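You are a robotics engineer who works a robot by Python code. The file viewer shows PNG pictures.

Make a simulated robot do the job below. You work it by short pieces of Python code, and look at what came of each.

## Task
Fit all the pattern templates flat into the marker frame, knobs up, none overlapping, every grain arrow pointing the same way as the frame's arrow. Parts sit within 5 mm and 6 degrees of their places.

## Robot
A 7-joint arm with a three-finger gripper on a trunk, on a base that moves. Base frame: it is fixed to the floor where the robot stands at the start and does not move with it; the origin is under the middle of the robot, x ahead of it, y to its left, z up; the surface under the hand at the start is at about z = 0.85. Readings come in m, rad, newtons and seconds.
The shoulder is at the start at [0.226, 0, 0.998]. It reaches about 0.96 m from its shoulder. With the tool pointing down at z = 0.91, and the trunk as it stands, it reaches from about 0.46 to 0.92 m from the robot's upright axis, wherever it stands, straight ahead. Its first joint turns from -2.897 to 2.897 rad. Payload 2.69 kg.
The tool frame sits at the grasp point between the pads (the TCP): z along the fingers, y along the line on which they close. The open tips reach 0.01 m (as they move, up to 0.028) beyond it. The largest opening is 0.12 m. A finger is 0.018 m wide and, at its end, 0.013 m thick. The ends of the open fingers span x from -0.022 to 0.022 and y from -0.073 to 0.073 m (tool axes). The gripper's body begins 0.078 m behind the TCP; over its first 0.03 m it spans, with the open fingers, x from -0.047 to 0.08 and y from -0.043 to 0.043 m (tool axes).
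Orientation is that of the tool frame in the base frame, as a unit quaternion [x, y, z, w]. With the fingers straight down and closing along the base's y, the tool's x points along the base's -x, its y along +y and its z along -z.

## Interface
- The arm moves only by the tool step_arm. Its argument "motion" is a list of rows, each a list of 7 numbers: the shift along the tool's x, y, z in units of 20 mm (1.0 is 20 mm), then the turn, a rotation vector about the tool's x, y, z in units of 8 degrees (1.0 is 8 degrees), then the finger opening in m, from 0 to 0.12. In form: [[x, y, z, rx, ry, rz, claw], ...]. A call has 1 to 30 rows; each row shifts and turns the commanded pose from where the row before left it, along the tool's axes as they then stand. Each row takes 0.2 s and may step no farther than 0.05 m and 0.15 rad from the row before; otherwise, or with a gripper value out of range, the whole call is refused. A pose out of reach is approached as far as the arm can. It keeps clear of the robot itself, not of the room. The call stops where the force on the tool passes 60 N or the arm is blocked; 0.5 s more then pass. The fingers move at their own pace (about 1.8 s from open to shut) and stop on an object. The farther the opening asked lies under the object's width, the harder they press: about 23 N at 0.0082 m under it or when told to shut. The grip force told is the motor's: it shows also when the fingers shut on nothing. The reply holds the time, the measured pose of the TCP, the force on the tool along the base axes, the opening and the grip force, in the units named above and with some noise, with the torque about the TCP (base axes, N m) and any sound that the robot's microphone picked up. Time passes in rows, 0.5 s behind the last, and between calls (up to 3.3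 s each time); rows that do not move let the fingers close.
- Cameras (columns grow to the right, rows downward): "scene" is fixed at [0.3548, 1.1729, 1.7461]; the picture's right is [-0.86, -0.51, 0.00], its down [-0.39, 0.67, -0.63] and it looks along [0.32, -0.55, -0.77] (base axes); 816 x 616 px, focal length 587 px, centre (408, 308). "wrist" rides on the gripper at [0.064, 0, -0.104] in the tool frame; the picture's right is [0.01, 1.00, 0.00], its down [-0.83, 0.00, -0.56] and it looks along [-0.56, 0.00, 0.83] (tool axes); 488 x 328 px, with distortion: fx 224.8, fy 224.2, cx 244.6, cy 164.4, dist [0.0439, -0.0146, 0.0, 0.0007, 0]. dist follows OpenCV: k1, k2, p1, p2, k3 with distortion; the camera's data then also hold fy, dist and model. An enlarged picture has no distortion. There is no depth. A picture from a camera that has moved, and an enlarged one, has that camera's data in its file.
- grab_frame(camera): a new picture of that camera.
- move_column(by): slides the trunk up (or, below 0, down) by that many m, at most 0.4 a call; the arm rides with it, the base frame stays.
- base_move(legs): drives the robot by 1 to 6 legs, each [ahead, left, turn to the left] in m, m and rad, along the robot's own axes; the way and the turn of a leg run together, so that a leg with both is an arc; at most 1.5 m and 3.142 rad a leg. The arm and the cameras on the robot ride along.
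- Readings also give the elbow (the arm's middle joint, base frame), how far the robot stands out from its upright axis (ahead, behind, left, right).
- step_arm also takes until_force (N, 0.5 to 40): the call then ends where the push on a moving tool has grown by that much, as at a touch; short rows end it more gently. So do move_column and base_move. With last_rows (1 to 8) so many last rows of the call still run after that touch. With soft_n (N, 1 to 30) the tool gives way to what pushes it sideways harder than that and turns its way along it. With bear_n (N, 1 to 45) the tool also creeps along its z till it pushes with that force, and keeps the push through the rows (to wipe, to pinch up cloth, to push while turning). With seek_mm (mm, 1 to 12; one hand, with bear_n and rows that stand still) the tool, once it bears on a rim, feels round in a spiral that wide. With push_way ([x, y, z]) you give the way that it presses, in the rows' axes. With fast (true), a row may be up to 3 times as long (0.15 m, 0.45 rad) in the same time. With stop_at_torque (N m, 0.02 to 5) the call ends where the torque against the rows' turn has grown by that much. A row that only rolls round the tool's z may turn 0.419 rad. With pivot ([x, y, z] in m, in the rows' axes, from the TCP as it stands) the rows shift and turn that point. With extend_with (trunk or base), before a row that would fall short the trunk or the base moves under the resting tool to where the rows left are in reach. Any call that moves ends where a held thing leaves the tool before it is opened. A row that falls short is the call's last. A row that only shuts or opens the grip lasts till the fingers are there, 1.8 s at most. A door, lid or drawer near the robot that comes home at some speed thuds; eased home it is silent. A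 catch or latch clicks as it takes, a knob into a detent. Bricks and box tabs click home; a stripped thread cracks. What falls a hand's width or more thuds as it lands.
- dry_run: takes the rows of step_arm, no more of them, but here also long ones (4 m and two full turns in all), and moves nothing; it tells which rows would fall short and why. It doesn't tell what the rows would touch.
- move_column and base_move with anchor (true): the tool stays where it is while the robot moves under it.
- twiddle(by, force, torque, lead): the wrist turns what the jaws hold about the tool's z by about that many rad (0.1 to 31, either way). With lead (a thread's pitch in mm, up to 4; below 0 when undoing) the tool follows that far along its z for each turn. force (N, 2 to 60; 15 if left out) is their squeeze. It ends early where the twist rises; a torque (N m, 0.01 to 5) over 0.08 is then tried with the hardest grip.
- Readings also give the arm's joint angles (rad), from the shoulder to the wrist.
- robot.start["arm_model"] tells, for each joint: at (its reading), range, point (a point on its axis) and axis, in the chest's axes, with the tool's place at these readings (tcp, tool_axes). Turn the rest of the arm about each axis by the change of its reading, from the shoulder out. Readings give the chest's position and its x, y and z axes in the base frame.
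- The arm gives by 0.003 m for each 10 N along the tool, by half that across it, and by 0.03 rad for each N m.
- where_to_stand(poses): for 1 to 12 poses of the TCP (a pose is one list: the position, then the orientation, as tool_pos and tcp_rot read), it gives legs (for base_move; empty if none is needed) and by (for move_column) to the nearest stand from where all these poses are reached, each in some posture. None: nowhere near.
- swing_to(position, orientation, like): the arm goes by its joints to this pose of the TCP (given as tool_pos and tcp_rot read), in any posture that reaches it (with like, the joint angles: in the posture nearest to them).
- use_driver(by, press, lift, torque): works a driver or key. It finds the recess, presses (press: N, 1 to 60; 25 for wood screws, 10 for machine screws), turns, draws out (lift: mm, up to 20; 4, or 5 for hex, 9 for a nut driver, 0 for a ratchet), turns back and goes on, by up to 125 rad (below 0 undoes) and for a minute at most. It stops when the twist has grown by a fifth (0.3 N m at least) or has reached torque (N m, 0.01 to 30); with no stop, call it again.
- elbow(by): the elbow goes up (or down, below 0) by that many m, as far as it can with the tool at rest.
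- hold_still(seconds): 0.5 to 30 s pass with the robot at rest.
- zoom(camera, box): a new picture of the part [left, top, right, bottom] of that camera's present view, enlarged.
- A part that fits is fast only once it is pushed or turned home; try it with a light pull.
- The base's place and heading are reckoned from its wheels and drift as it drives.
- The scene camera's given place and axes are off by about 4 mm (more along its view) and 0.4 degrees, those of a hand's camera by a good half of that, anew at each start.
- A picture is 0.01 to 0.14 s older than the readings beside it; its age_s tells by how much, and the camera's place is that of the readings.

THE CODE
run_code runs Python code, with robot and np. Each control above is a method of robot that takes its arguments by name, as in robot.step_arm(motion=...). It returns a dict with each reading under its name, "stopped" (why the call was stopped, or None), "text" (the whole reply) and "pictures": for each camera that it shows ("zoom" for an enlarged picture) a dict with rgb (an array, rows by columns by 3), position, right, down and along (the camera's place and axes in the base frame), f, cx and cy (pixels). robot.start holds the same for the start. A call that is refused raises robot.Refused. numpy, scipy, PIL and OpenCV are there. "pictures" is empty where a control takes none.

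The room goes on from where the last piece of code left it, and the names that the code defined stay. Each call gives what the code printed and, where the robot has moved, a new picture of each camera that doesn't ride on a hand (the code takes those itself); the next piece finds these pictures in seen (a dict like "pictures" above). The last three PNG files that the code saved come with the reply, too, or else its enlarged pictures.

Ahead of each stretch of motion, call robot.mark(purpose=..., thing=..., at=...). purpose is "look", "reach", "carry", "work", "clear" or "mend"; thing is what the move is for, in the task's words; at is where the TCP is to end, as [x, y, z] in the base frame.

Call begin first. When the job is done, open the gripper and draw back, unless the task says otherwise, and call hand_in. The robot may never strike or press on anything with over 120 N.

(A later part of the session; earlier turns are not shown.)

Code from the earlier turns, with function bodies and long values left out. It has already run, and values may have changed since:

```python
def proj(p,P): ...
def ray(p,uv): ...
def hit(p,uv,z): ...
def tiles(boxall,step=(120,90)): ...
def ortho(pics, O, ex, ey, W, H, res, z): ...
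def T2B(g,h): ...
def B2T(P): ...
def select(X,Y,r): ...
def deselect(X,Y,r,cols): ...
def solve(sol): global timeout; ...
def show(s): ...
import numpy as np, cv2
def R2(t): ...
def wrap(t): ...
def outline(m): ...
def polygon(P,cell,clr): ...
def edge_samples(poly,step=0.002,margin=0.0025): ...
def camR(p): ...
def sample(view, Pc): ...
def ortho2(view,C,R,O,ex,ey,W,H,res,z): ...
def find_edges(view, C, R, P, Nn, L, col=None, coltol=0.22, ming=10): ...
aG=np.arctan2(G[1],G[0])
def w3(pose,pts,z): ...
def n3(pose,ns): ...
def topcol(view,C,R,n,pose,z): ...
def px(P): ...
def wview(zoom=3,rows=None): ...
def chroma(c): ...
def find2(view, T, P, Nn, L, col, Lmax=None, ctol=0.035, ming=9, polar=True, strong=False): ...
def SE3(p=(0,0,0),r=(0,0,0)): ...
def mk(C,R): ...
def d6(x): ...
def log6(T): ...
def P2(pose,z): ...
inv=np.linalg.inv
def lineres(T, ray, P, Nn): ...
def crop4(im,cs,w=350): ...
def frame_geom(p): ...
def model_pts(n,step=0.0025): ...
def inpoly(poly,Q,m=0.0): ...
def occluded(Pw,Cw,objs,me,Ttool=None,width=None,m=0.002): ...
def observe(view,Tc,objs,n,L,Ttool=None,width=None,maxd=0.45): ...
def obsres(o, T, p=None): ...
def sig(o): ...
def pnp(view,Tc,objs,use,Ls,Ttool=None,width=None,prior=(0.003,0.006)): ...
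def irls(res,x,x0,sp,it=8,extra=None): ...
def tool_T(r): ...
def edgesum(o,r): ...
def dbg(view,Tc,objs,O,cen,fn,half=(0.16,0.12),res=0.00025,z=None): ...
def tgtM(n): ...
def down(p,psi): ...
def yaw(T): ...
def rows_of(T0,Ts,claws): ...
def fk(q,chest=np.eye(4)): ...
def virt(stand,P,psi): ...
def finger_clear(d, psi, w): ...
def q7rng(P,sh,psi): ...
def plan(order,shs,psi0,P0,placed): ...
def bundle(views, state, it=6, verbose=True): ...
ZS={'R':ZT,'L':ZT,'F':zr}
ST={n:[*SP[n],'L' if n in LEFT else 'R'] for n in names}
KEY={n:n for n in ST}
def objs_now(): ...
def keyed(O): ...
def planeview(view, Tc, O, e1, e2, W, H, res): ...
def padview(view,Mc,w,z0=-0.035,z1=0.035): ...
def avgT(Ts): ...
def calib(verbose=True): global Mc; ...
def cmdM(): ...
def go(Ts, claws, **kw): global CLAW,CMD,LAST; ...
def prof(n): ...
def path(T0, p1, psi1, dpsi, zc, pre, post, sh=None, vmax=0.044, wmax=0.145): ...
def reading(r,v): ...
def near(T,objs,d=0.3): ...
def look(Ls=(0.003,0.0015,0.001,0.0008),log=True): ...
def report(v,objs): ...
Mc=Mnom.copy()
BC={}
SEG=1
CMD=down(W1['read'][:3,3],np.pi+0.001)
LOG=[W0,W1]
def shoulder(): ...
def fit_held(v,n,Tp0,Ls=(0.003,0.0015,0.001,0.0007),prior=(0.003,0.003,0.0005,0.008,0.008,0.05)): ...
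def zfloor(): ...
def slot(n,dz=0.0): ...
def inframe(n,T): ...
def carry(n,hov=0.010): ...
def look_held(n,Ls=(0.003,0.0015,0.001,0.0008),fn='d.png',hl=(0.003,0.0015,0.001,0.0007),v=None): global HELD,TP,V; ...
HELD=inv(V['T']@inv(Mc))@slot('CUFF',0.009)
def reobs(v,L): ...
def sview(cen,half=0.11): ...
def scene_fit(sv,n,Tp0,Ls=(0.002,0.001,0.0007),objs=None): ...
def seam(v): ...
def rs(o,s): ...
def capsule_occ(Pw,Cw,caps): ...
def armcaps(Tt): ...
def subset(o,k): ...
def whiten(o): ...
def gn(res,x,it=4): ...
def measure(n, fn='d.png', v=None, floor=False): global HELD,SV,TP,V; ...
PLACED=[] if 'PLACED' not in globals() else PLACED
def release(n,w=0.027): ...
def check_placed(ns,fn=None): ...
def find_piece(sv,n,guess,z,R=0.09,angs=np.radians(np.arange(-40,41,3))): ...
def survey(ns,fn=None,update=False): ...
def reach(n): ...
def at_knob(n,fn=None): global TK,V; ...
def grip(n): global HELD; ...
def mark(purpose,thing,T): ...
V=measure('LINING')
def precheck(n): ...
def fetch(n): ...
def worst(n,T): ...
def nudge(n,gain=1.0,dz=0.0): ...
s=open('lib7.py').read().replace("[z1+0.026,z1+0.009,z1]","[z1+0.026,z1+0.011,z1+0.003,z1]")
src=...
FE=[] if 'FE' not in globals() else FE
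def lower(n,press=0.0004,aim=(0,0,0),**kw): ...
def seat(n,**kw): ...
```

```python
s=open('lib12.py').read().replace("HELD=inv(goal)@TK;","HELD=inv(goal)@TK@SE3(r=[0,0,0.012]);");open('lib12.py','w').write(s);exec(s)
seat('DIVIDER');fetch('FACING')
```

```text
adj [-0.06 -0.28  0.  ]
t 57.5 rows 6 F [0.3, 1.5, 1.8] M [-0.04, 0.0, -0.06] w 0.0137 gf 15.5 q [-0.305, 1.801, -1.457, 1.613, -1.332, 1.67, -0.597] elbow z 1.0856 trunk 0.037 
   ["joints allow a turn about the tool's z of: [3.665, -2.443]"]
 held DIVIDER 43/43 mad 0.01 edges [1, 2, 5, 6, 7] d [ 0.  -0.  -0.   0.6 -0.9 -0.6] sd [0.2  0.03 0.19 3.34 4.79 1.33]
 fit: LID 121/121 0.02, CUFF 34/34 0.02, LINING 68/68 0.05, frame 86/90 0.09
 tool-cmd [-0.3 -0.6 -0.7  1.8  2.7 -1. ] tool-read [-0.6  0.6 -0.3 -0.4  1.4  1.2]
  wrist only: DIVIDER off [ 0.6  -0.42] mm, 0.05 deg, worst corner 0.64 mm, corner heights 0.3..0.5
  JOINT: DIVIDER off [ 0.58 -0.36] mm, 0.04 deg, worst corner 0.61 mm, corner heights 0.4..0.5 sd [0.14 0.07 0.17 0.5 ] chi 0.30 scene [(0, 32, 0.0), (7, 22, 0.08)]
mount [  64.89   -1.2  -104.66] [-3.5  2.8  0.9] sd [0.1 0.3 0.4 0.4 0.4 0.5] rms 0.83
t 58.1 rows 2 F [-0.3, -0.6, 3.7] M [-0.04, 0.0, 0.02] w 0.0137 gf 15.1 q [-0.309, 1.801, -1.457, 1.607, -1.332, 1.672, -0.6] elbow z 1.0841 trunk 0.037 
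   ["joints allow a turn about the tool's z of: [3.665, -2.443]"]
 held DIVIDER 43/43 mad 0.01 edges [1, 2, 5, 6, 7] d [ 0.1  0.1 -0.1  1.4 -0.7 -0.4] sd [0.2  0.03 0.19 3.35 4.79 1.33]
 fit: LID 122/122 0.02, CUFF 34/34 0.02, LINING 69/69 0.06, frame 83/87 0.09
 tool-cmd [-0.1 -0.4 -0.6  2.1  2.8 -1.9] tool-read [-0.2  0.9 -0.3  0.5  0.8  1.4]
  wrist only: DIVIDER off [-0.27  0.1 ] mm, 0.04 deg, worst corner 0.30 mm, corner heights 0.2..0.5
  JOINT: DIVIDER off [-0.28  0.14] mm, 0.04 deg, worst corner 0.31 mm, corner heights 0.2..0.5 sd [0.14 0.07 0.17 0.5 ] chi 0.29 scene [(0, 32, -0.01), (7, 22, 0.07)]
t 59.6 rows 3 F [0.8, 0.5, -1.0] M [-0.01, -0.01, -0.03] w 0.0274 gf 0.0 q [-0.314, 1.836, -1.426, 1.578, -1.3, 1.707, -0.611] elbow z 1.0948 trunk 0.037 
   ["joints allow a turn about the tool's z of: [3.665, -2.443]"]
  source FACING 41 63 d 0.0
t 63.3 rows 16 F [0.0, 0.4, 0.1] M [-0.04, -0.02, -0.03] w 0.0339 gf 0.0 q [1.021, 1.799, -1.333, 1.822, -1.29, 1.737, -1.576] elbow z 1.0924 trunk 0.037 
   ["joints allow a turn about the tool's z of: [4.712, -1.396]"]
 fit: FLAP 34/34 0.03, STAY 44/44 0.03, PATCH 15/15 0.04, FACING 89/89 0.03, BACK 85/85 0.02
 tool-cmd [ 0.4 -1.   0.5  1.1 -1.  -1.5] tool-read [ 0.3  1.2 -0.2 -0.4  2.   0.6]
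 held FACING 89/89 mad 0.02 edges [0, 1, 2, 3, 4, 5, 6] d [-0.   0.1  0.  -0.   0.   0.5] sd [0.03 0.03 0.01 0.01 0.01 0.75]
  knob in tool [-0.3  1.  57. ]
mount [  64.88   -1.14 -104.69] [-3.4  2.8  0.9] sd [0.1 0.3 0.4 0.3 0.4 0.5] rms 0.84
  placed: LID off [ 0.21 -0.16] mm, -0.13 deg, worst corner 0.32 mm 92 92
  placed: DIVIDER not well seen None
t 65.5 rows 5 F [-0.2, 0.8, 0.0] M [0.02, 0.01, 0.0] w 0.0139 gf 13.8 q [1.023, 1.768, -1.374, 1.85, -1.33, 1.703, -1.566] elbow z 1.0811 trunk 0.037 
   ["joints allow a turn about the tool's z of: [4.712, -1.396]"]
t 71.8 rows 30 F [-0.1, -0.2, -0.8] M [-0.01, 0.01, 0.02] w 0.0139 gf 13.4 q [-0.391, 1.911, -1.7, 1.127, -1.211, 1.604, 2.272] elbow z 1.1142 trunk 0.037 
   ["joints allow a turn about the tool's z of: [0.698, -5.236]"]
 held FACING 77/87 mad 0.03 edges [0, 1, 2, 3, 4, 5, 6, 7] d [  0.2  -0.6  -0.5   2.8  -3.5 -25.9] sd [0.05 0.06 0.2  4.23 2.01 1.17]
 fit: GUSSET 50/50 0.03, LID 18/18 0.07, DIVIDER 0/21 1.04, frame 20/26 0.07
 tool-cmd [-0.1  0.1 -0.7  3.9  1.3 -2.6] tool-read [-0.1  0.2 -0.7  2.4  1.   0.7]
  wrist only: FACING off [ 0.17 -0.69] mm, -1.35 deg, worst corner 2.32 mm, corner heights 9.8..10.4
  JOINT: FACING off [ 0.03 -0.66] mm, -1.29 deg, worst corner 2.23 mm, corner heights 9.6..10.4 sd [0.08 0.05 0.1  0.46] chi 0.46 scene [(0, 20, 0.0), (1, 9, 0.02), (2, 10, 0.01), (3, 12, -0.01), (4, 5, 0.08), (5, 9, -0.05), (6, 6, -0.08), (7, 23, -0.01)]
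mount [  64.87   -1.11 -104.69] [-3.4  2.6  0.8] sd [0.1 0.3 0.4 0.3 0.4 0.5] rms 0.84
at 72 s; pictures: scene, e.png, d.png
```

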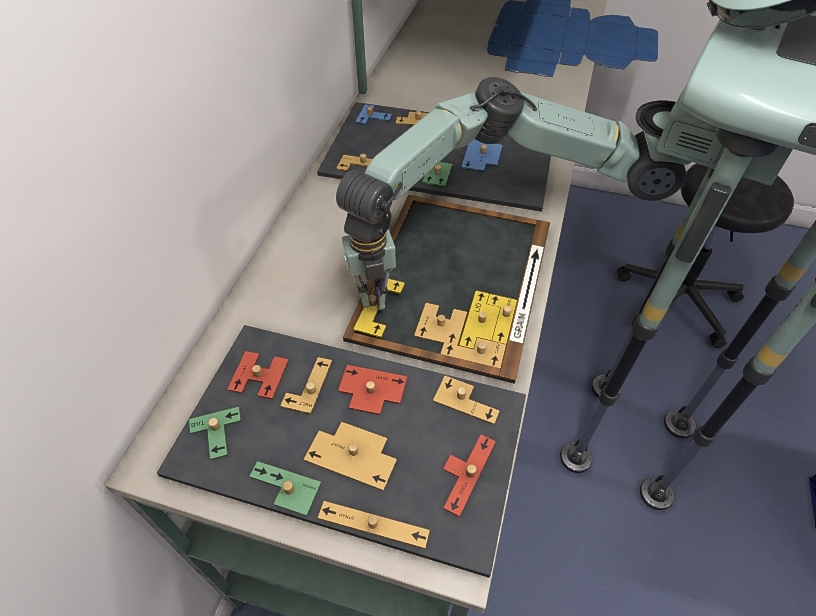

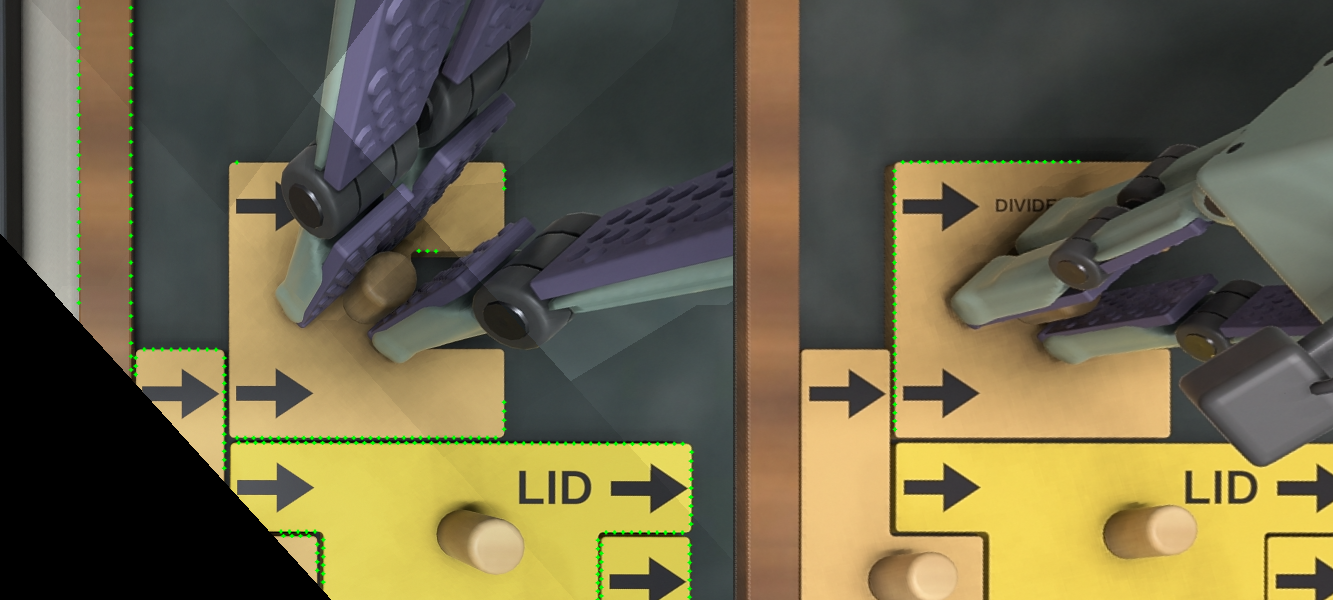

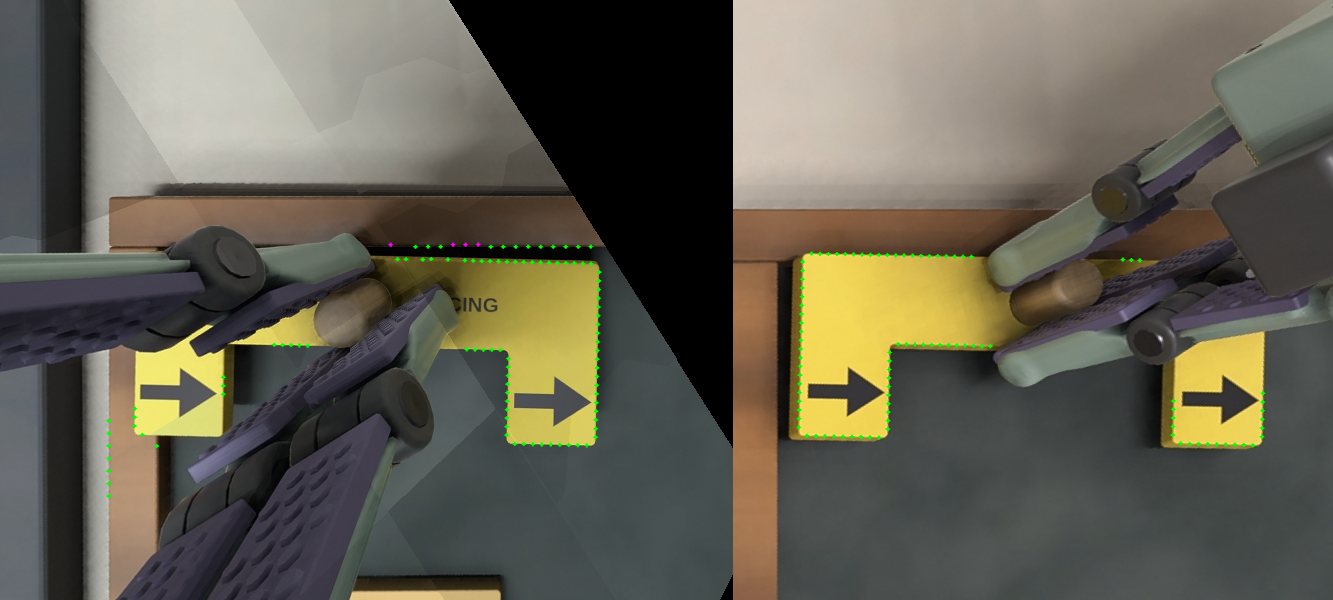

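```python
s=open('lib12.py').read().replace("@SE3(r=[0,0,0.012]);",";");open('lib12.py','w').write(s);exec(s)
ob=objs_now();sv=sview(ob['DIVIDER'][:2,3],0.13)
Tq,o=scene_fit(sv,'DIVIDER',ob['DIVIDER'],(0.003,0.002,0.001,0.0007),dict(ob));print(inframe('DIVIDER',Tq),None if o is None else (o['good'],o['tot']))
ob['DIVIDER']=Tq
_=dbg(sv,sv['T'],ob,[o] if o else [],slot('DIVIDER')[:2,3]+T2B(0,-0.03),'s.png',half=(0.12,0.11),res=0.0002,z=ZS['P'])
```

```text
DIVIDER off [-1.86  2.44] mm, 0.42 deg, worst corner 2.74 mm, corner heights -0.0..-0.0 (86, 94)
at 72 s; pictures: s.png
```

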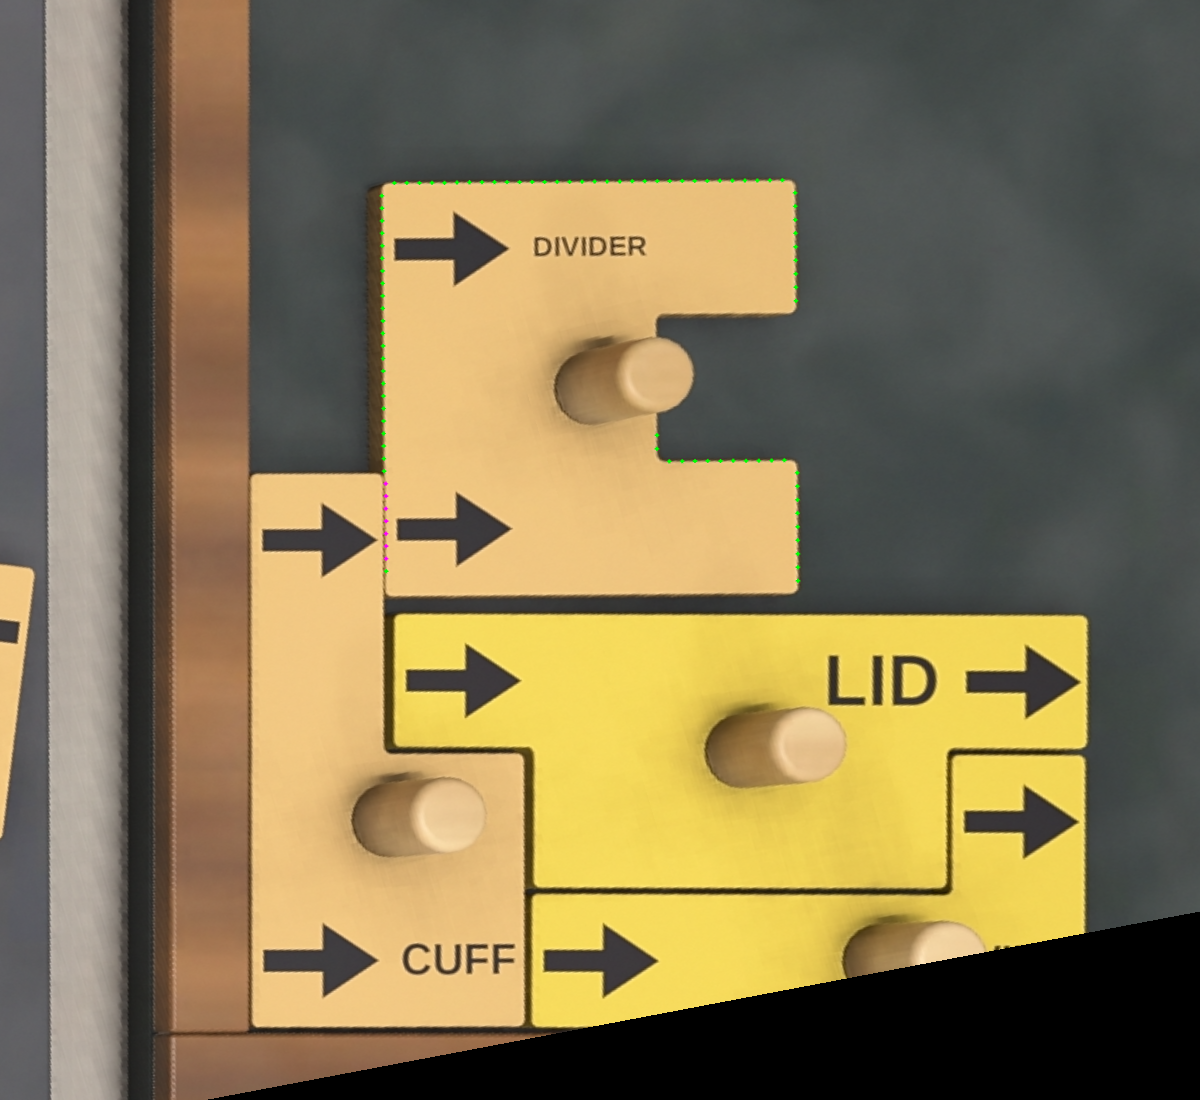

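```python
ST['DIVIDER_q']=[Tq[0,3],Tq[1,3],yaw(Tq),'P'];KEY['DIVIDER']='DIVIDER_q'
check_placed(['CUFF','LID','LINING'])
measure('FACING',None,v=V)
src=r'''
def release(n,w=0.027):
    global REL
    T0=cmdM();Ts=[T0,SE3([0,0,0.008])@T0,SE3([0,0,0.028])@T0]
    print('  knob in hand',(HELD[:3,3]*1e3).round(1))
    mark('clear',n+' template',Ts[-1]);r=go(Ts,w)
    k=n+'_p%d'%len(LOG);ST[k]=[TP[0,3],TP[1,3],yaw(TP),'P']
    if n not in PLACED: PLACED.append(n)
    if r['stopped']: KEY[n]=k;raise SystemExit
    KEY[n]=None;v=look((0.0015,0.001,0.0008));v['objs']=dict(KEY);KEY[n]=k;REL=v
    Tq,o=fit_held(v,n,P2(ST[k][:3],ZS['P']),(0.001,0.0007),prior=(0.002,0.002,1e-5,1e-5,1e-5,0.02))
    good=0 if o is None else (np.abs(obsres(o,inv(Tq)@v['T']))<3e-4).sum()
    print('  released:',inframe(n,Tq).split(', corner h')[0])
    if o is None or good<0.7*o['tot'] or worst(n,Tq)[0]>0.0008:
        dbg(v,v['T'],objs_now(),v['O']+[o]*(o is not None),Tq[:2,3],'d.png',half=(0.12,0.09),res=0.00025,z=ZS['P']);print('shifted at release?');raise SystemExit
'''
open('lib16.py','w').write(src);exec(src)
s=open('lib15.py').read().replace("press=0.0005,**kw","press=0.0003,**kw");open('lib15.py','w').write(s);exec(s)
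seat('FACING')
```

```text
placed: CUFF off [-0.29  0.02] mm, 0.11 deg, worst corner 0.42 mm 114 123
  placed: LID off [ 0.23 -0.17] mm, -0.13 deg, worst corner 0.33 mm 92 92
  placed: LINING off [-0.22 -0.19] mm, -0.15 deg, worst corner 0.31 mm 123 123
 held FACING 77/87 mad 0.03 edges [0, 1, 2, 3, 4, 5, 6, 7] d [ 0.1  0.   0.1  2.2  1.6 -0.8] sd [0.05 0.06 0.2  4.25 1.97 1.17]
 fit: GUSSET 50/50 0.02, LID 18/18 0.04, DIVIDER 20/20 0.07, frame 21/26 0.05
 tool-cmd [-0.1  0.1 -0.6  3.3  1.6 -2.5] tool-read [-0.1  0.2 -0.7  2.1  1.3  0.7]
  wrist only: FACING off [ 0.16 -0.7 ] mm, -1.35 deg, worst corner 2.34 mm, corner heights 9.7..10.4
  JOINT: FACING off [ 0.04 -0.67] mm, -1.30 deg, worst corner 2.25 mm, corner heights 9.6..10.4 sd [0.08 0.05 0.1  0.45] chi 0.43 scene [(0, 20, -0.01), (1, 9, 0.02), (2, 10, 0.01), (3, 12, -0.02), (4, 5, 0.1), (5, 9, -0.06), (6, 6, -0.1), (7, 23, 0.01)]
  adj [-0.1   0.15  0.  ]
t 73.4 rows 6 F [0.0, 0.1, 2.4] M [-0.06, 0.02, -0.02] w 0.0139 gf 13.8 q [-0.389, 1.899, -1.705, 1.136, -1.22, 1.59, 2.258] elbow z 1.1122 trunk 0.037 
   ["joints allow a turn about the tool's z of: [0.698, -5.236]"]
 held FACING 81/87 mad 0.04 edges [0, 1, 2, 3, 4, 5, 6, 7] d [ 0.  -0.1  0.1  1.9  5.9 -0.2] sd [0.05 0.06 0.18 3.81 1.9  1.18]
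 fit: GUSSET 27/27 0.03, LID 13/13 0.05, DIVIDER 14/14 0.06, frame 29/33 0.08
 tool-cmd [ 0.1  0.2 -0.8  3.1  0.5  3.6] tool-read [ 0.4  0.3 -0.   0.8 -0.1 -0.9]
  wrist only: FACING off [ 0.06 -0.27] mm, -0.32 deg, worst corner 0.65 mm, corner heights -0.4..0.2
  JOINT: FACING off [ 0.03 -0.18] mm, -0.24 deg, worst corner 0.47 mm, corner heights -0.1..0.1 sd [0.08 0.05 0.1  0.5 ] chi 0.30 scene [(0, 20, -0.04), (1, 9, -0.01), (2, 10, -0.06), (3, 12, -0.04), (4, 5, 0.04), (5, 1, -0.03), (6, 5, 0.02), (7, 21, 0.0)]
mount [  64.89   -1.1  -104.71] [-3.4  2.6  0.8] sd [0.1 0.3 0.4 0.3 0.4 0.5] rms 0.83
  knob in hand [-0.3  0.9 31.1]
t 75.1 rows 3 F [0.4, 0.8, -0.6] M [-0.02, 0.03, -0.02] w 0.0269 gf 0.1 q [-0.398, 1.93, -1.688, 1.103, -1.201, 1.632, 2.243] elbow z 1.1229 trunk 0.037 
   ["joints allow a turn about the tool's z of: [0.873, -5.236]"]
 fit: GUSSET 50/50 0.02, BASE 18/18 0.06, LID 29/29 0.05, LINING 7/7 0.06, DIVIDER 11/11 0.05, frame 43/44 0.03
 tool-cmd [0.5 0.6 0.2 4.3 0.5 4.7] tool-read [ 0.2  0.3 -0.   2.9 -0.9 -0. ]
 held FACING 80/84 mad 0.02 edges [0, 1, 2, 3, 4, 5, 6] d [ 0.  0.  0. -0.  0. -0.] sd [0.03 0.04 0.01 0.01 0.01 0.81]
  released: FACING off [ 0.04 -0.18] mm, -0.24 deg, worst corner 0.47 mm
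at 75 s; pictures: scene, e.png
```

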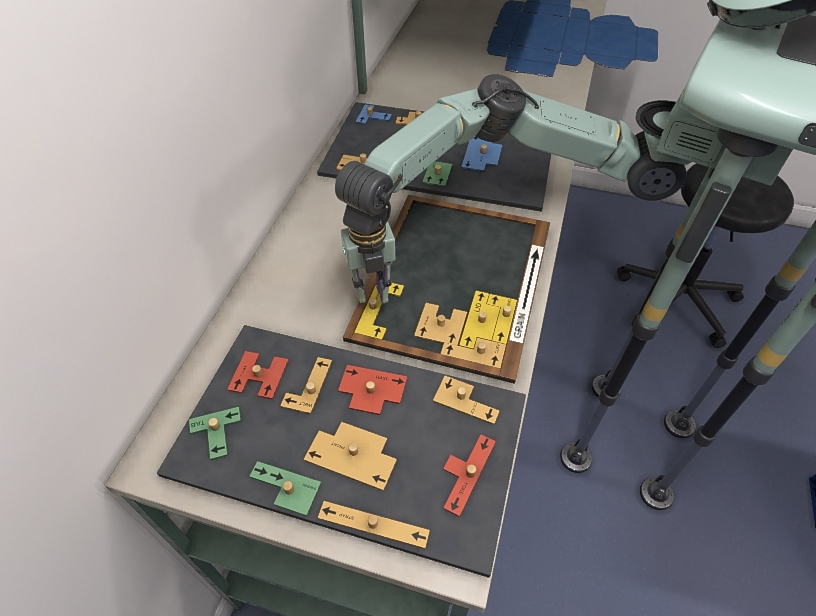

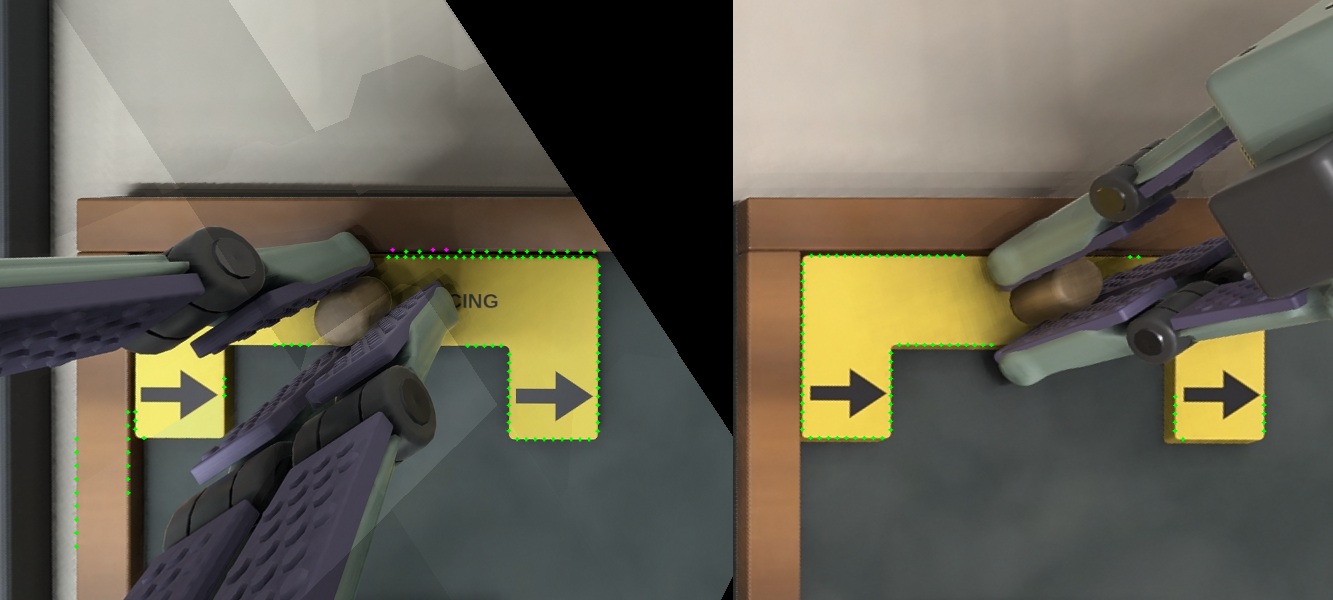

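```python
s=open('lib12.py').read().replace("0.0305","0.0315").replace("def grip(n):","def grip(n,purpose='reach'):").replace("mark('reach',n+' template',Ts[-1]);r=go(Ts,[CLAW]*4","mark(purpose,n+' template',Ts[-1]);r=go(Ts,[CLAW]*4");open('lib12.py','w').write(s);exec(s)
s=open('lib14.py').read().split("def seat")[0].replace("def nudge(n,gain=1.0,dz=0.0):","def nudge(n,gain=1.0,dz=0.0,purpose='carry'):").replace("mark('carry',","mark(purpose,");open('lib14.py','w').write(s);exec(s)
n='DIVIDER';T0_=cmdM();zg=ZS['P']+0.0315;psi=aG+np.radians(60)
Ts=path(T0_,ST[KEY[n]][:2],psi,wrap(psi-yaw(T0_)),zg+0.036,[],[zg+0.027],vmax=0.035)
print(robot.dry_run(motion=rows_of(T0_,Ts,0.03))['text'])
mark('mend','DIVIDER template',SE3([0,0,-0.027])@Ts[-1]);go(Ts,0.03)
at_knob(n);check_placed(['FACING']);grip(n,'mend')
measure(n,'d.png');V['cmd']=None
```

```text
every row is in reach
t 76.9 rows 6 F [0.3, -0.9, 0.1] M [0.0, -0.05, -0.01] w 0.0299 gf 0.0 q [-0.312, 1.916, -1.51, 1.567, -1.223, 1.628, 2.182] elbow z 1.1227 trunk 0.037 
   ["joints allow a turn about the tool's z of: [0.873, -5.236]"]
 fit: BASE 57/57 0.05, LID 59/59 0.01, FACING 18/18 0.07, CUFF 52/54 0.05, LINING 26/26 0.02, DIVIDER 44/44 0.06, frame 103/107 0.08
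 tool-cmd [0.3 0.1 1.2 2.2 0.1 1.9] tool-read [ 0.2 -0.5  0.9  1.2  1.4 -1.2]
 held DIVIDER 45/45 mad 0.03 edges [0, 1, 5, 6] d [0.1 0.1 0.  0.  0.  0.7] sd [0.06 0.04 0.01 0.01 0.01 1.41]
  knob in tool [-0.2  0.  57.3]
mount [  64.91   -1.07 -104.74] [-3.4  2.5  0.6] sd [0.1 0.3 0.4 0.3 0.4 0.4] rms 0.85
  placed: FACING off [ 0.03 -0.17] mm, -0.25 deg, worst corner 0.47 mm 160 160
t 79.5 rows 5 F [0.2, 0.3, 0.3] M [0.0, 0.0, 0.03] w 0.0137 gf 13.5 q [-0.309, 1.888, -1.543, 1.597, -1.253, 1.588, 2.194] elbow z 1.1163 trunk 0.037 
   ["joints allow a turn about the tool's z of: [0.873, -5.236]"]
 held DIVIDER 30/30 mad 0.00 edges [0, 1, 5, 6] d [ 0.8 -0.  -0.2 -0.9 -0.5 -9.1] sd [0.11 0.16 0.24 4.19 5.6  3.84]
 fit: BASE 45/45 0.05, LID 47/47 0.03, FACING 17/17 0.04, CUFF 20/20 0.10, LINING 28/28 0.01, frame 70/79 0.14
 tool-cmd [-0.3  0.1  0.1  1.2  0.7  1.8] tool-read [ 0.5 -0.2 -0.  -0.4  1.1 -0.8]
  wrist only: DIVIDER off [-0.96  2.03] mm, -0.18 deg, worst corner 2.16 mm, corner heights 0.1..0.2
  JOINT: DIVIDER off [-0.98  1.97] mm, -0.13 deg, worst corner 2.07 mm, corner heights -0.1..0.0 sd [0.08 0.08 0.11 0.95] chi 0.70 scene [(0, 32, 0.04), (2, 3, -0.07), (7, 23, 0.01)]
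at 80 s; pictures: scene, d.png
```

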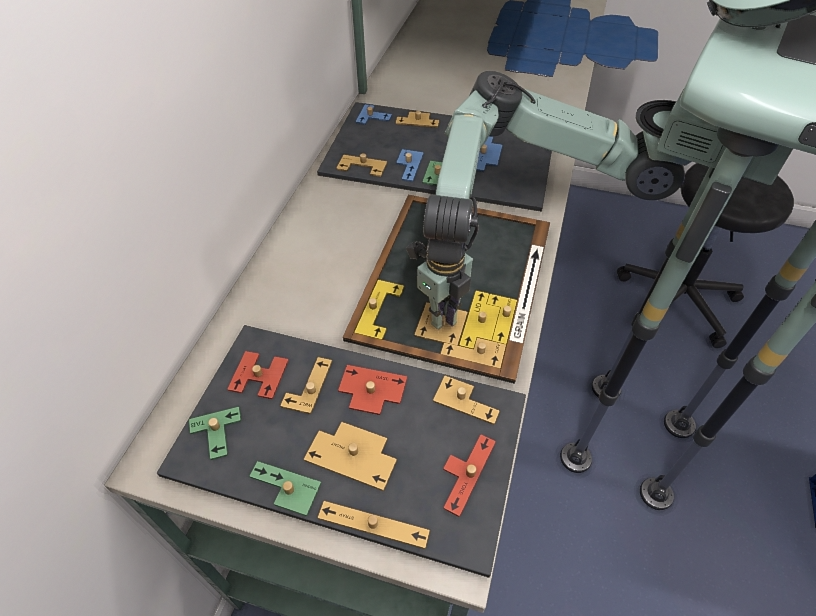

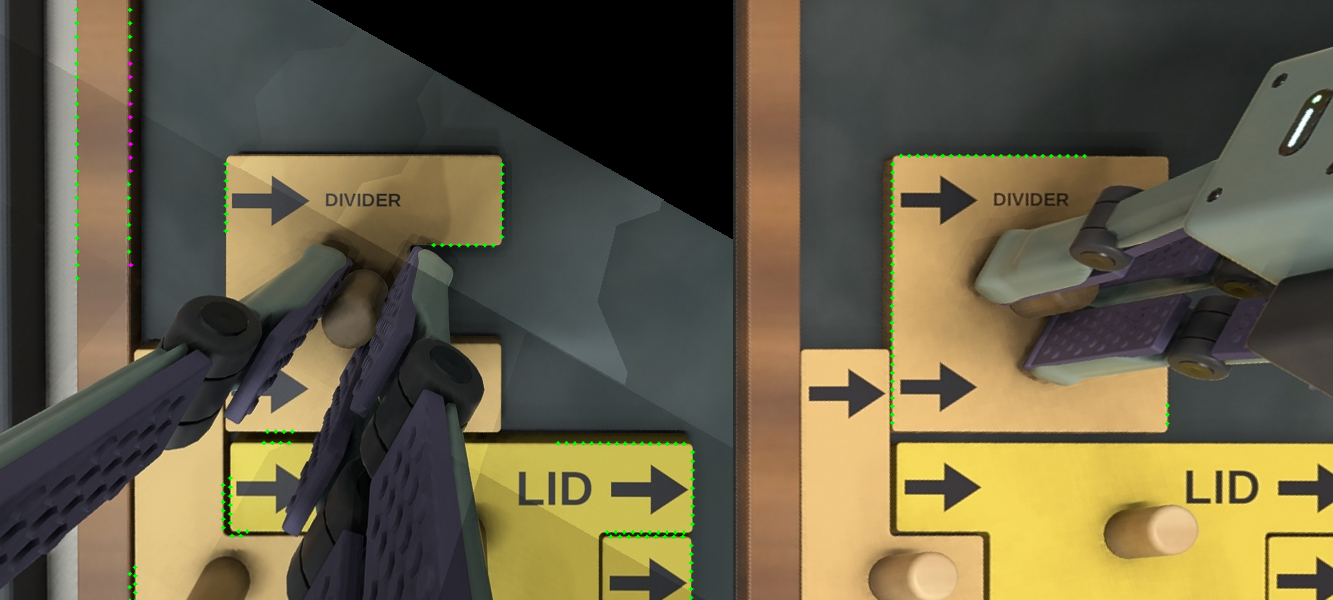

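```python
nudge('DIVIDER',purpose='mend')
e,h=worst('DIVIDER',TP)
if e<0.00055: release('DIVIDER')
```

```text
t 80.1 rows 2 F [-0.3, -0.6, 0.1] M [-0.04, 0.05, 0.0] w 0.0137 gf 13.7 q [-0.307, 1.888, -1.541, 1.604, -1.251, 1.588, 2.199] elbow z 1.1163 trunk 0.037 
   ["joints allow a turn about the tool's z of: [0.873, -5.236]"]
 held DIVIDER 30/30 mad 0.01 edges [0, 1, 5, 6] d [ 0.   0.   0.1  0.9  0.8 -0.7] sd [0.11 0.14 0.2  4.05 5.14 3.81]
 fit: BASE 45/45 0.06, LID 45/45 0.03, FACING 16/16 0.05, CUFF 20/20 0.09, LINING 28/28 0.01, frame 66/78 0.15
 tool-cmd [ 0.  -0.7  0.1  1.5  0.8  4.9] tool-read [ 0.8 -0.9  0.3  0.5  2.  -1. ]
  wrist only: DIVIDER off [-0.53  0.72] mm, -0.22 deg, worst corner 0.88 mm, corner heights -0.0..0.2
  JOINT: DIVIDER off [-0.5   0.58] mm, -0.16 deg, worst corner 0.70 mm, corner heights -0.1..0.0 sd [0.08 0.08 0.1  0.94] chi 0.64 scene [(0, 32, 0.02), (2, 3, 0.01), (7, 23, -0.07)]
at 80 s; pictures: scene, e.png
```

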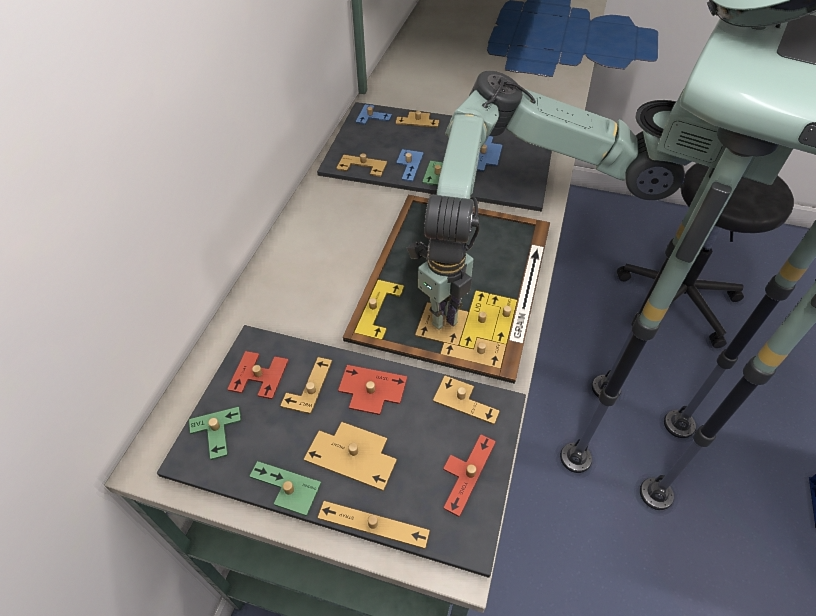

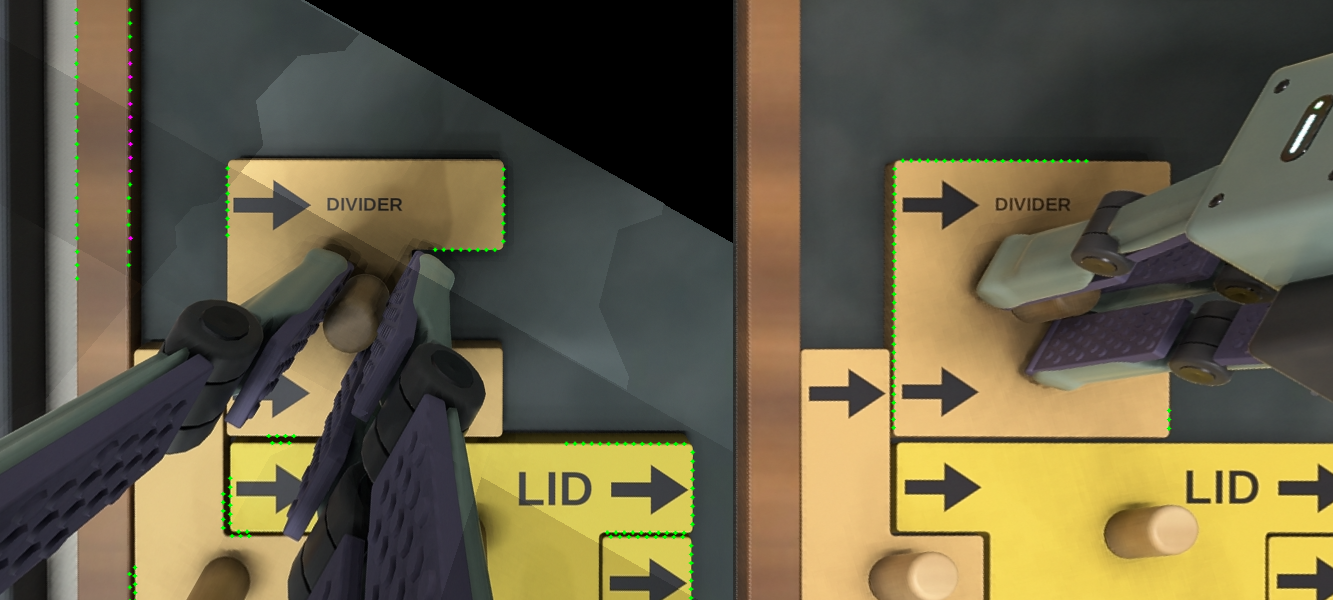

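```python
nudge('DIVIDER',purpose='mend',gain=0.9)
e,h=worst('DIVIDER',TP)
if e<0.00055: release('DIVIDER')
```

```text
t 80.7 rows 2 F [0.0, -1.0, -0.9] M [0.0, 0.01, 0.0] w 0.0137 gf 13.7 q [-0.305, 1.888, -1.539, 1.606, -1.251, 1.588, 2.19] elbow z 1.1117 trunk 0.037 
   ["joints allow a turn about the tool's z of: [0.873, -5.236]"]
 held DIVIDER 30/30 mad 0.01 edges [0, 1, 5, 6] d [ 0.   0.1  0.1  0.4  1.2 -0.6] sd [0.11 0.14 0.2  4.05 5.15 3.82]
 fit: BASE 43/43 0.04, LID 46/46 0.03, FACING 16/16 0.02, CUFF 19/19 0.09, LINING 27/27 0.02, frame 63/75 0.15
 tool-cmd [ 0.6 -0.1  0.1  1.5  1.1 -1.7] tool-read [ 0.7  0.1  0.5 -0.9  2.2 -0.2]
  wrist only: DIVIDER off [0.67 0.4 ] mm, 0.33 deg, worst corner 0.91 mm, corner heights -0.1..0.2
  JOINT: DIVIDER off [0.66 0.37] mm, 0.34 deg, worst corner 0.91 mm, corner heights -0.1..0.1 sd [0.08 0.08 0.1  0.91] chi 0.62 scene [(0, 32, 0.06), (2, 3, -0.04), (7, 24, 0.02)]
at 81 s; pictures: scene, e.png
```

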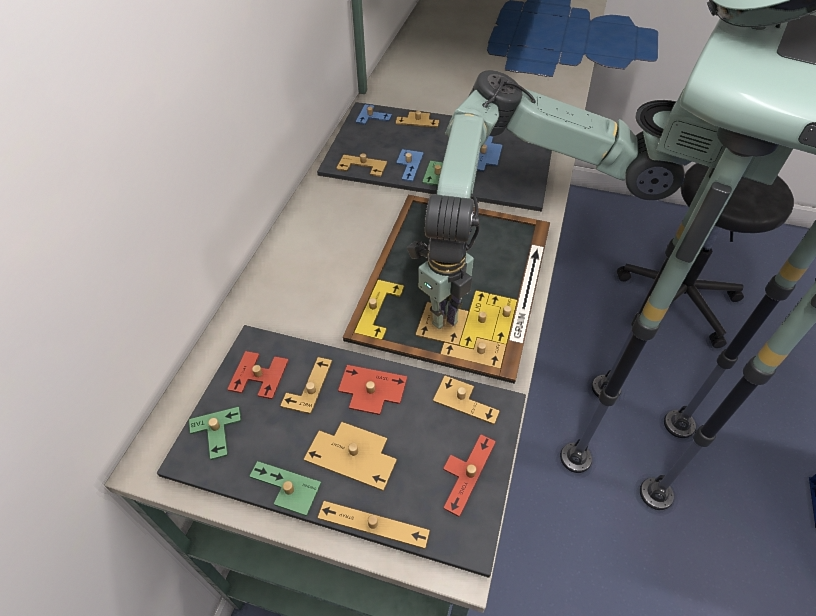

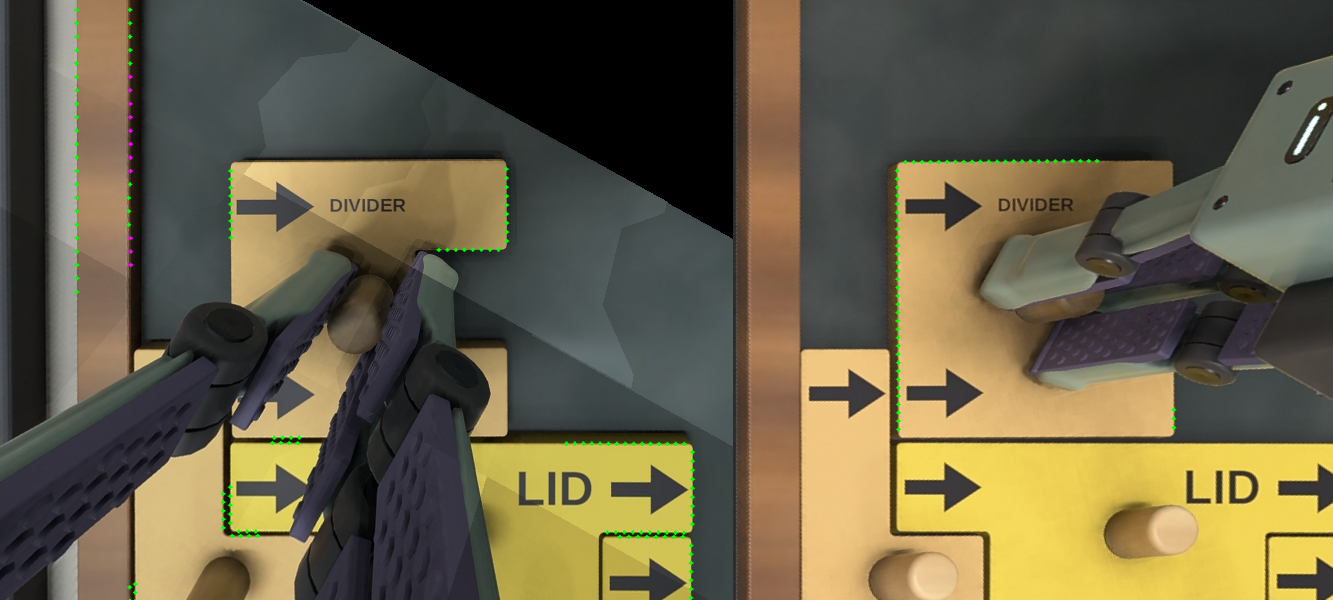

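```python
src=r'''
def nudge(n,purpose='carry',k=0.5):
    T0=cmdM();goal=slot(n);Tt=V['T']@inv(Mc)
    fe=[(v['T']@inv(Mc))[:3,3]-(inv(BC[s])@c)[:3,3] for v,c,s in FE if s==SEG];ef=np.mean(fe[-5:],0) if fe else np.zeros(3)
    dy=wrap(yaw(goal)-yaw(TP))+k*wrap(yaw(Tt)-yaw(T0));d=goal[:3,3]-TP[:3,3]+k*(Tt[:3,3]-T0[:3,3]-ef);d[2]=0
    print('  nudge',((inv(goal)[:3,:3]@d)*1e3).round(2),np.degrees(dy).round(2))
    T1=SE3(TP[:3,3]+d)@SE3(r=[0,0,dy])@SE3(-TP[:3,3])@T0
    mark(purpose,n+' template',T1);r=go([T1,T1],CLAW,until_force=6)
    if r['stopped']: raise SystemExit
    measure(n,'e.png',floor=True);V['cmd']=None
'''
open('lib14.py','w').write(src);exec(src)
nudge('DIVIDER','mend')
e,h=worst('DIVIDER',TP)
if e<0.0007: release('DIVIDER')
```

```text
nudge [-0.66 -0.03  0.  ] -0.29
t 81.3 rows 2 F [0.4, -0.6, 0.4] M [0.04, -0.01, -0.02] w 0.0137 gf 13.8 q [-0.307, 1.888, -1.541, 1.604, -1.251, 1.588, 2.199] elbow z 1.111 trunk 0.037 
   ["joints allow a turn about the tool's z of: [0.873, -5.236]"]
 held DIVIDER 30/30 mad 0.01 edges [0, 1, 5, 6] d [ 0.   0.   0.1  0.5  1.1 -0.4] sd [0.11 0.14 0.2  4.05 5.14 3.81]
 fit: BASE 43/43 0.04, LID 45/45 0.03, FACING 15/15 0.02, CUFF 19/19 0.07, LINING 28/28 0.04, frame 64/76 0.13
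 tool-cmd [ 0.2 -0.3  0.1  1.3  1.  -2. ] tool-read [ 0.1 -0.   0.  -0.9  1.8 -4.3]
  wrist only: DIVIDER off [-0.33  0.12] mm, 0.03 deg, worst corner 0.36 mm, corner heights -0.0..0.2
  JOINT: DIVIDER off [-0.4   0.08] mm, -0.01 deg, worst corner 0.41 mm, corner heights -0.1..0.1 sd [0.08 0.08 0.1  0.94] chi 0.63 scene [(0, 32, 0.07), (2, 3, -0.02), (7, 23, 0.01)]
  knob in hand [ 0.3  0.9 31.8]
t 82.9 rows 3 F [-0.9, -0.4, -0.6] M [0.02, 0.01, 0.0] w 0.0267 gf 0.2 q [-0.314, 1.923, -1.511, 1.571, -1.216, 1.627, 2.185] elbow z 1.1244 trunk 0.037 
   ["joints allow a turn about the tool's z of: [0.873, -5.236]"]
 fit: BASE 57/57 0.04, LID 60/60 0.01, FACING 15/15 0.02, CUFF 46/46 0.04, LINING 29/29 0.01, frame 105/110 0.08
 tool-cmd [-0.6 -0.9  0.   2.3 -1.1  2.2] tool-read [-0.   0.1 -0.4  0.3  1.6 -0.8]
 held DIVIDER 46/46 mad 0.02 edges [0, 1, 2, 5, 6] d [ 0.  -0.   0.   0.   0.  -4.4] sd [0.05 0.05 0.01 0.01 0.01 1.38]
  released: DIVIDER off [-0.4   0.08] mm, -0.26 deg, worst corner 0.59 mm
at 83 s; pictures: scene, e.png
```

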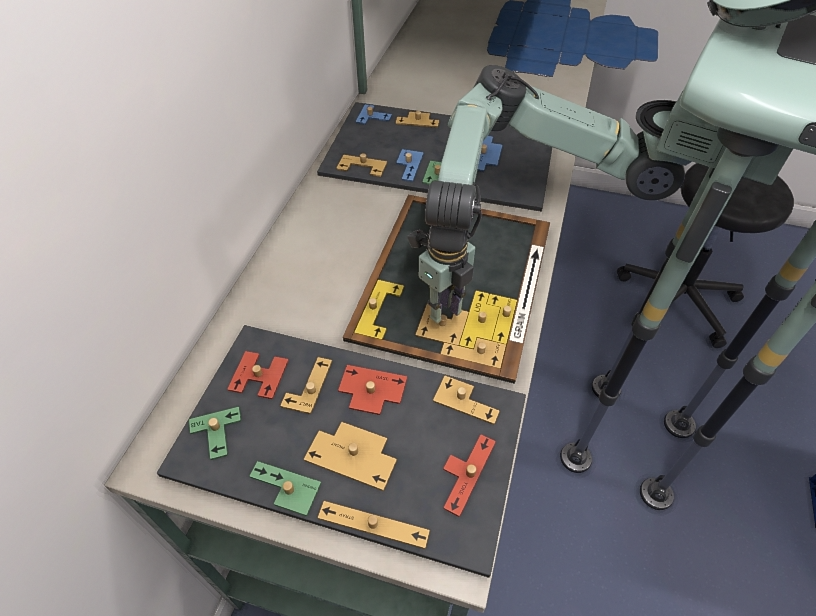

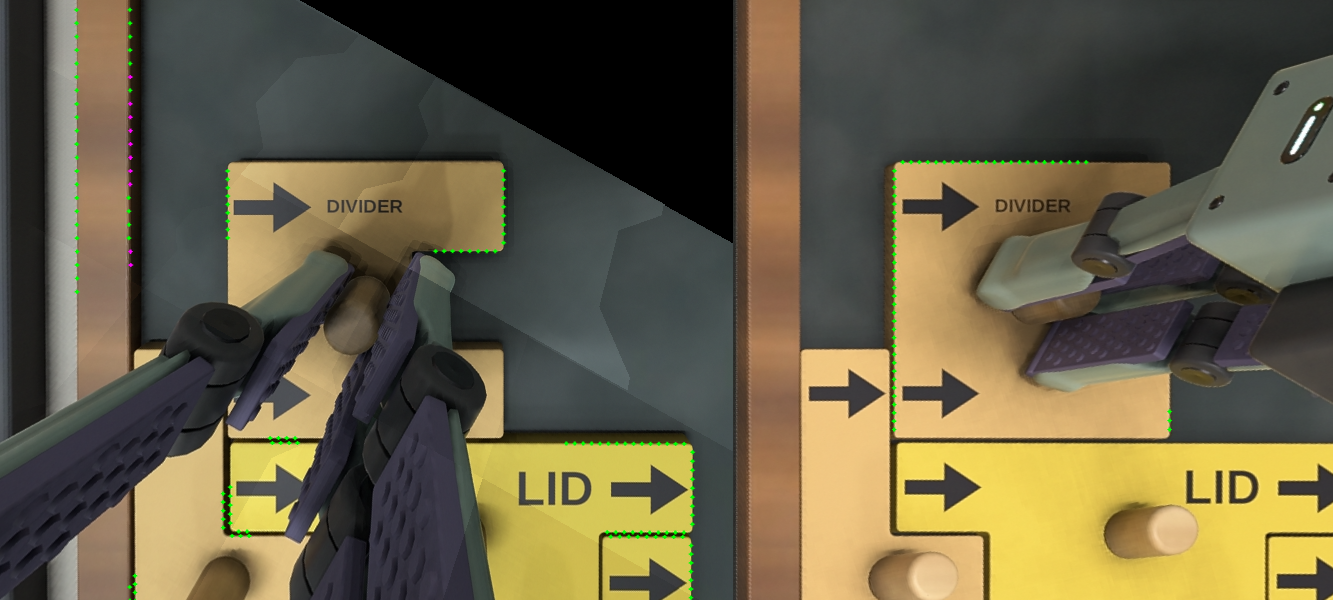

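```python
s=open('lib12.py').read().replace("goal=down(TK[:3,3]+[0,0,0.0315],yaw(T0))","goal=down(TK[:3,3]+[0,0,0.0315],yaw(T0))@SE3([0,-0.0006,0])").replace("HELD[:2,3]=[0.0,0.0002]","HELD[:2,3]=[0.0,0.0007]");open('lib12.py','w').write(s);exec(s)
s=open('lib15.py').read().replace("e>0.00055","e>0.00075").replace("e>0.0006:","e>0.00085:");open('lib15.py','w').write(s);exec(s)
s=open('lib16.py').read().replace("[0]>0.0008","[0]>0.001");open('lib16.py','w').write(s);exec(s)
fetch('PATCH')
```

```text
source PATCH 43 43 d 0.0
t 85.8 rows 13 F [0.3, 0.6, -0.1] M [0.0, 0.02, 0.02] w 0.0342 gf 0.1 q [0.75, 1.789, -1.311, 1.864, -1.279, 1.749, 0.747] elbow z 1.0862 trunk 0.037 
   ["joints allow a turn about the tool's z of: [2.269, -3.665]"]
 fit: STAY 59/59 0.03, PATCH 63/63 0.05, BACK 6/7 0.09, frame 58/65 0.05
 tool-cmd [ 1.  -0.7  0.   3.8 -2.2 -2.1] tool-read [ 0.2 -0.5  0.5  0.2 -1.2  0.4]
 held PATCH 63/63 mad 0.01 edges [0, 1, 2, 3] d [ 0.  0.  0.  0.  0. -1.] sd [0.05 0.03 0.01 0.01 0.01 1.38]
  knob in tool [-0.8  0.9 58.5]
mount [  64.94   -1.12 -104.78] [-3.2  2.5  0.5] sd [0.1 0.3 0.4 0.3 0.3 0.4] rms 0.86
  placed: DIVIDER off [-0.44 -0.01] mm, -0.27 deg, worst corner 0.63 mm 94 94
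  placed: FACING off [ 0.01 -0.16] mm, -0.25 deg, worst corner 0.46 mm 160 160
t 88.1 rows 5 F [-0.1, 0.3, 0.4] M [0.01, 0.0, -0.02] w 0.0136 gf 15.5 q [0.757, 1.758, -1.353, 1.901, -1.321, 1.712, 0.759] elbow z 1.0773 trunk 0.037 
   ["joints allow a turn about the tool's z of: [2.269, -3.665]"]
t 91.4 rows 15 F [0.8, -0.2, -0.7] M [-0.01, -0.02, 0.03] w 0.0136 gf 14.5 q [-0.037, 1.866, -1.513, 1.529, -1.285, 1.639, 1.21] elbow z 1.1031 trunk 0.037 
   ["joints allow a turn about the tool's z of: [1.92, -4.189]"]
 held PATCH 45/53 mad 0.02 edges [0, 1, 2, 3] d [  0.1   0.2   0.    0.1   0.8 -10.3] sd [0.07 0.07 0.17 3.69 5.67 2.11]
 fit: FACING 94/94 0.05, DIVIDER 53/53 0.06, frame 84/132 0.18
 tool-cmd [-0.1  0.   0.3 -1.   6.1 -0.5] tool-read [ 0.1 -0.4 -0.5  2.6 -0.6  0.4]
  wrist only: PATCH off [0.16 0.36] mm, -0.53 deg, worst corner 0.74 mm, corner heights 9.5..9.9
  JOINT: PATCH off [0.17 0.28] mm, -0.51 deg, worst corner 0.65 mm, corner heights 9.4..10.0 sd [0.1  0.06 0.11 0.61] chi 0.82 scene [(0, 20, -0.03), (1, 8, -0.01), (2, 4, 0.0), (3, 20, -0.03)]
mount [  64.94   -1.12 -104.78] [-3.2  2.5  0.5] sd [0.1 0.3 0.4 0.3 0.3 0.4] rms 0.85
at 91 s; pictures: scene, d.png
```

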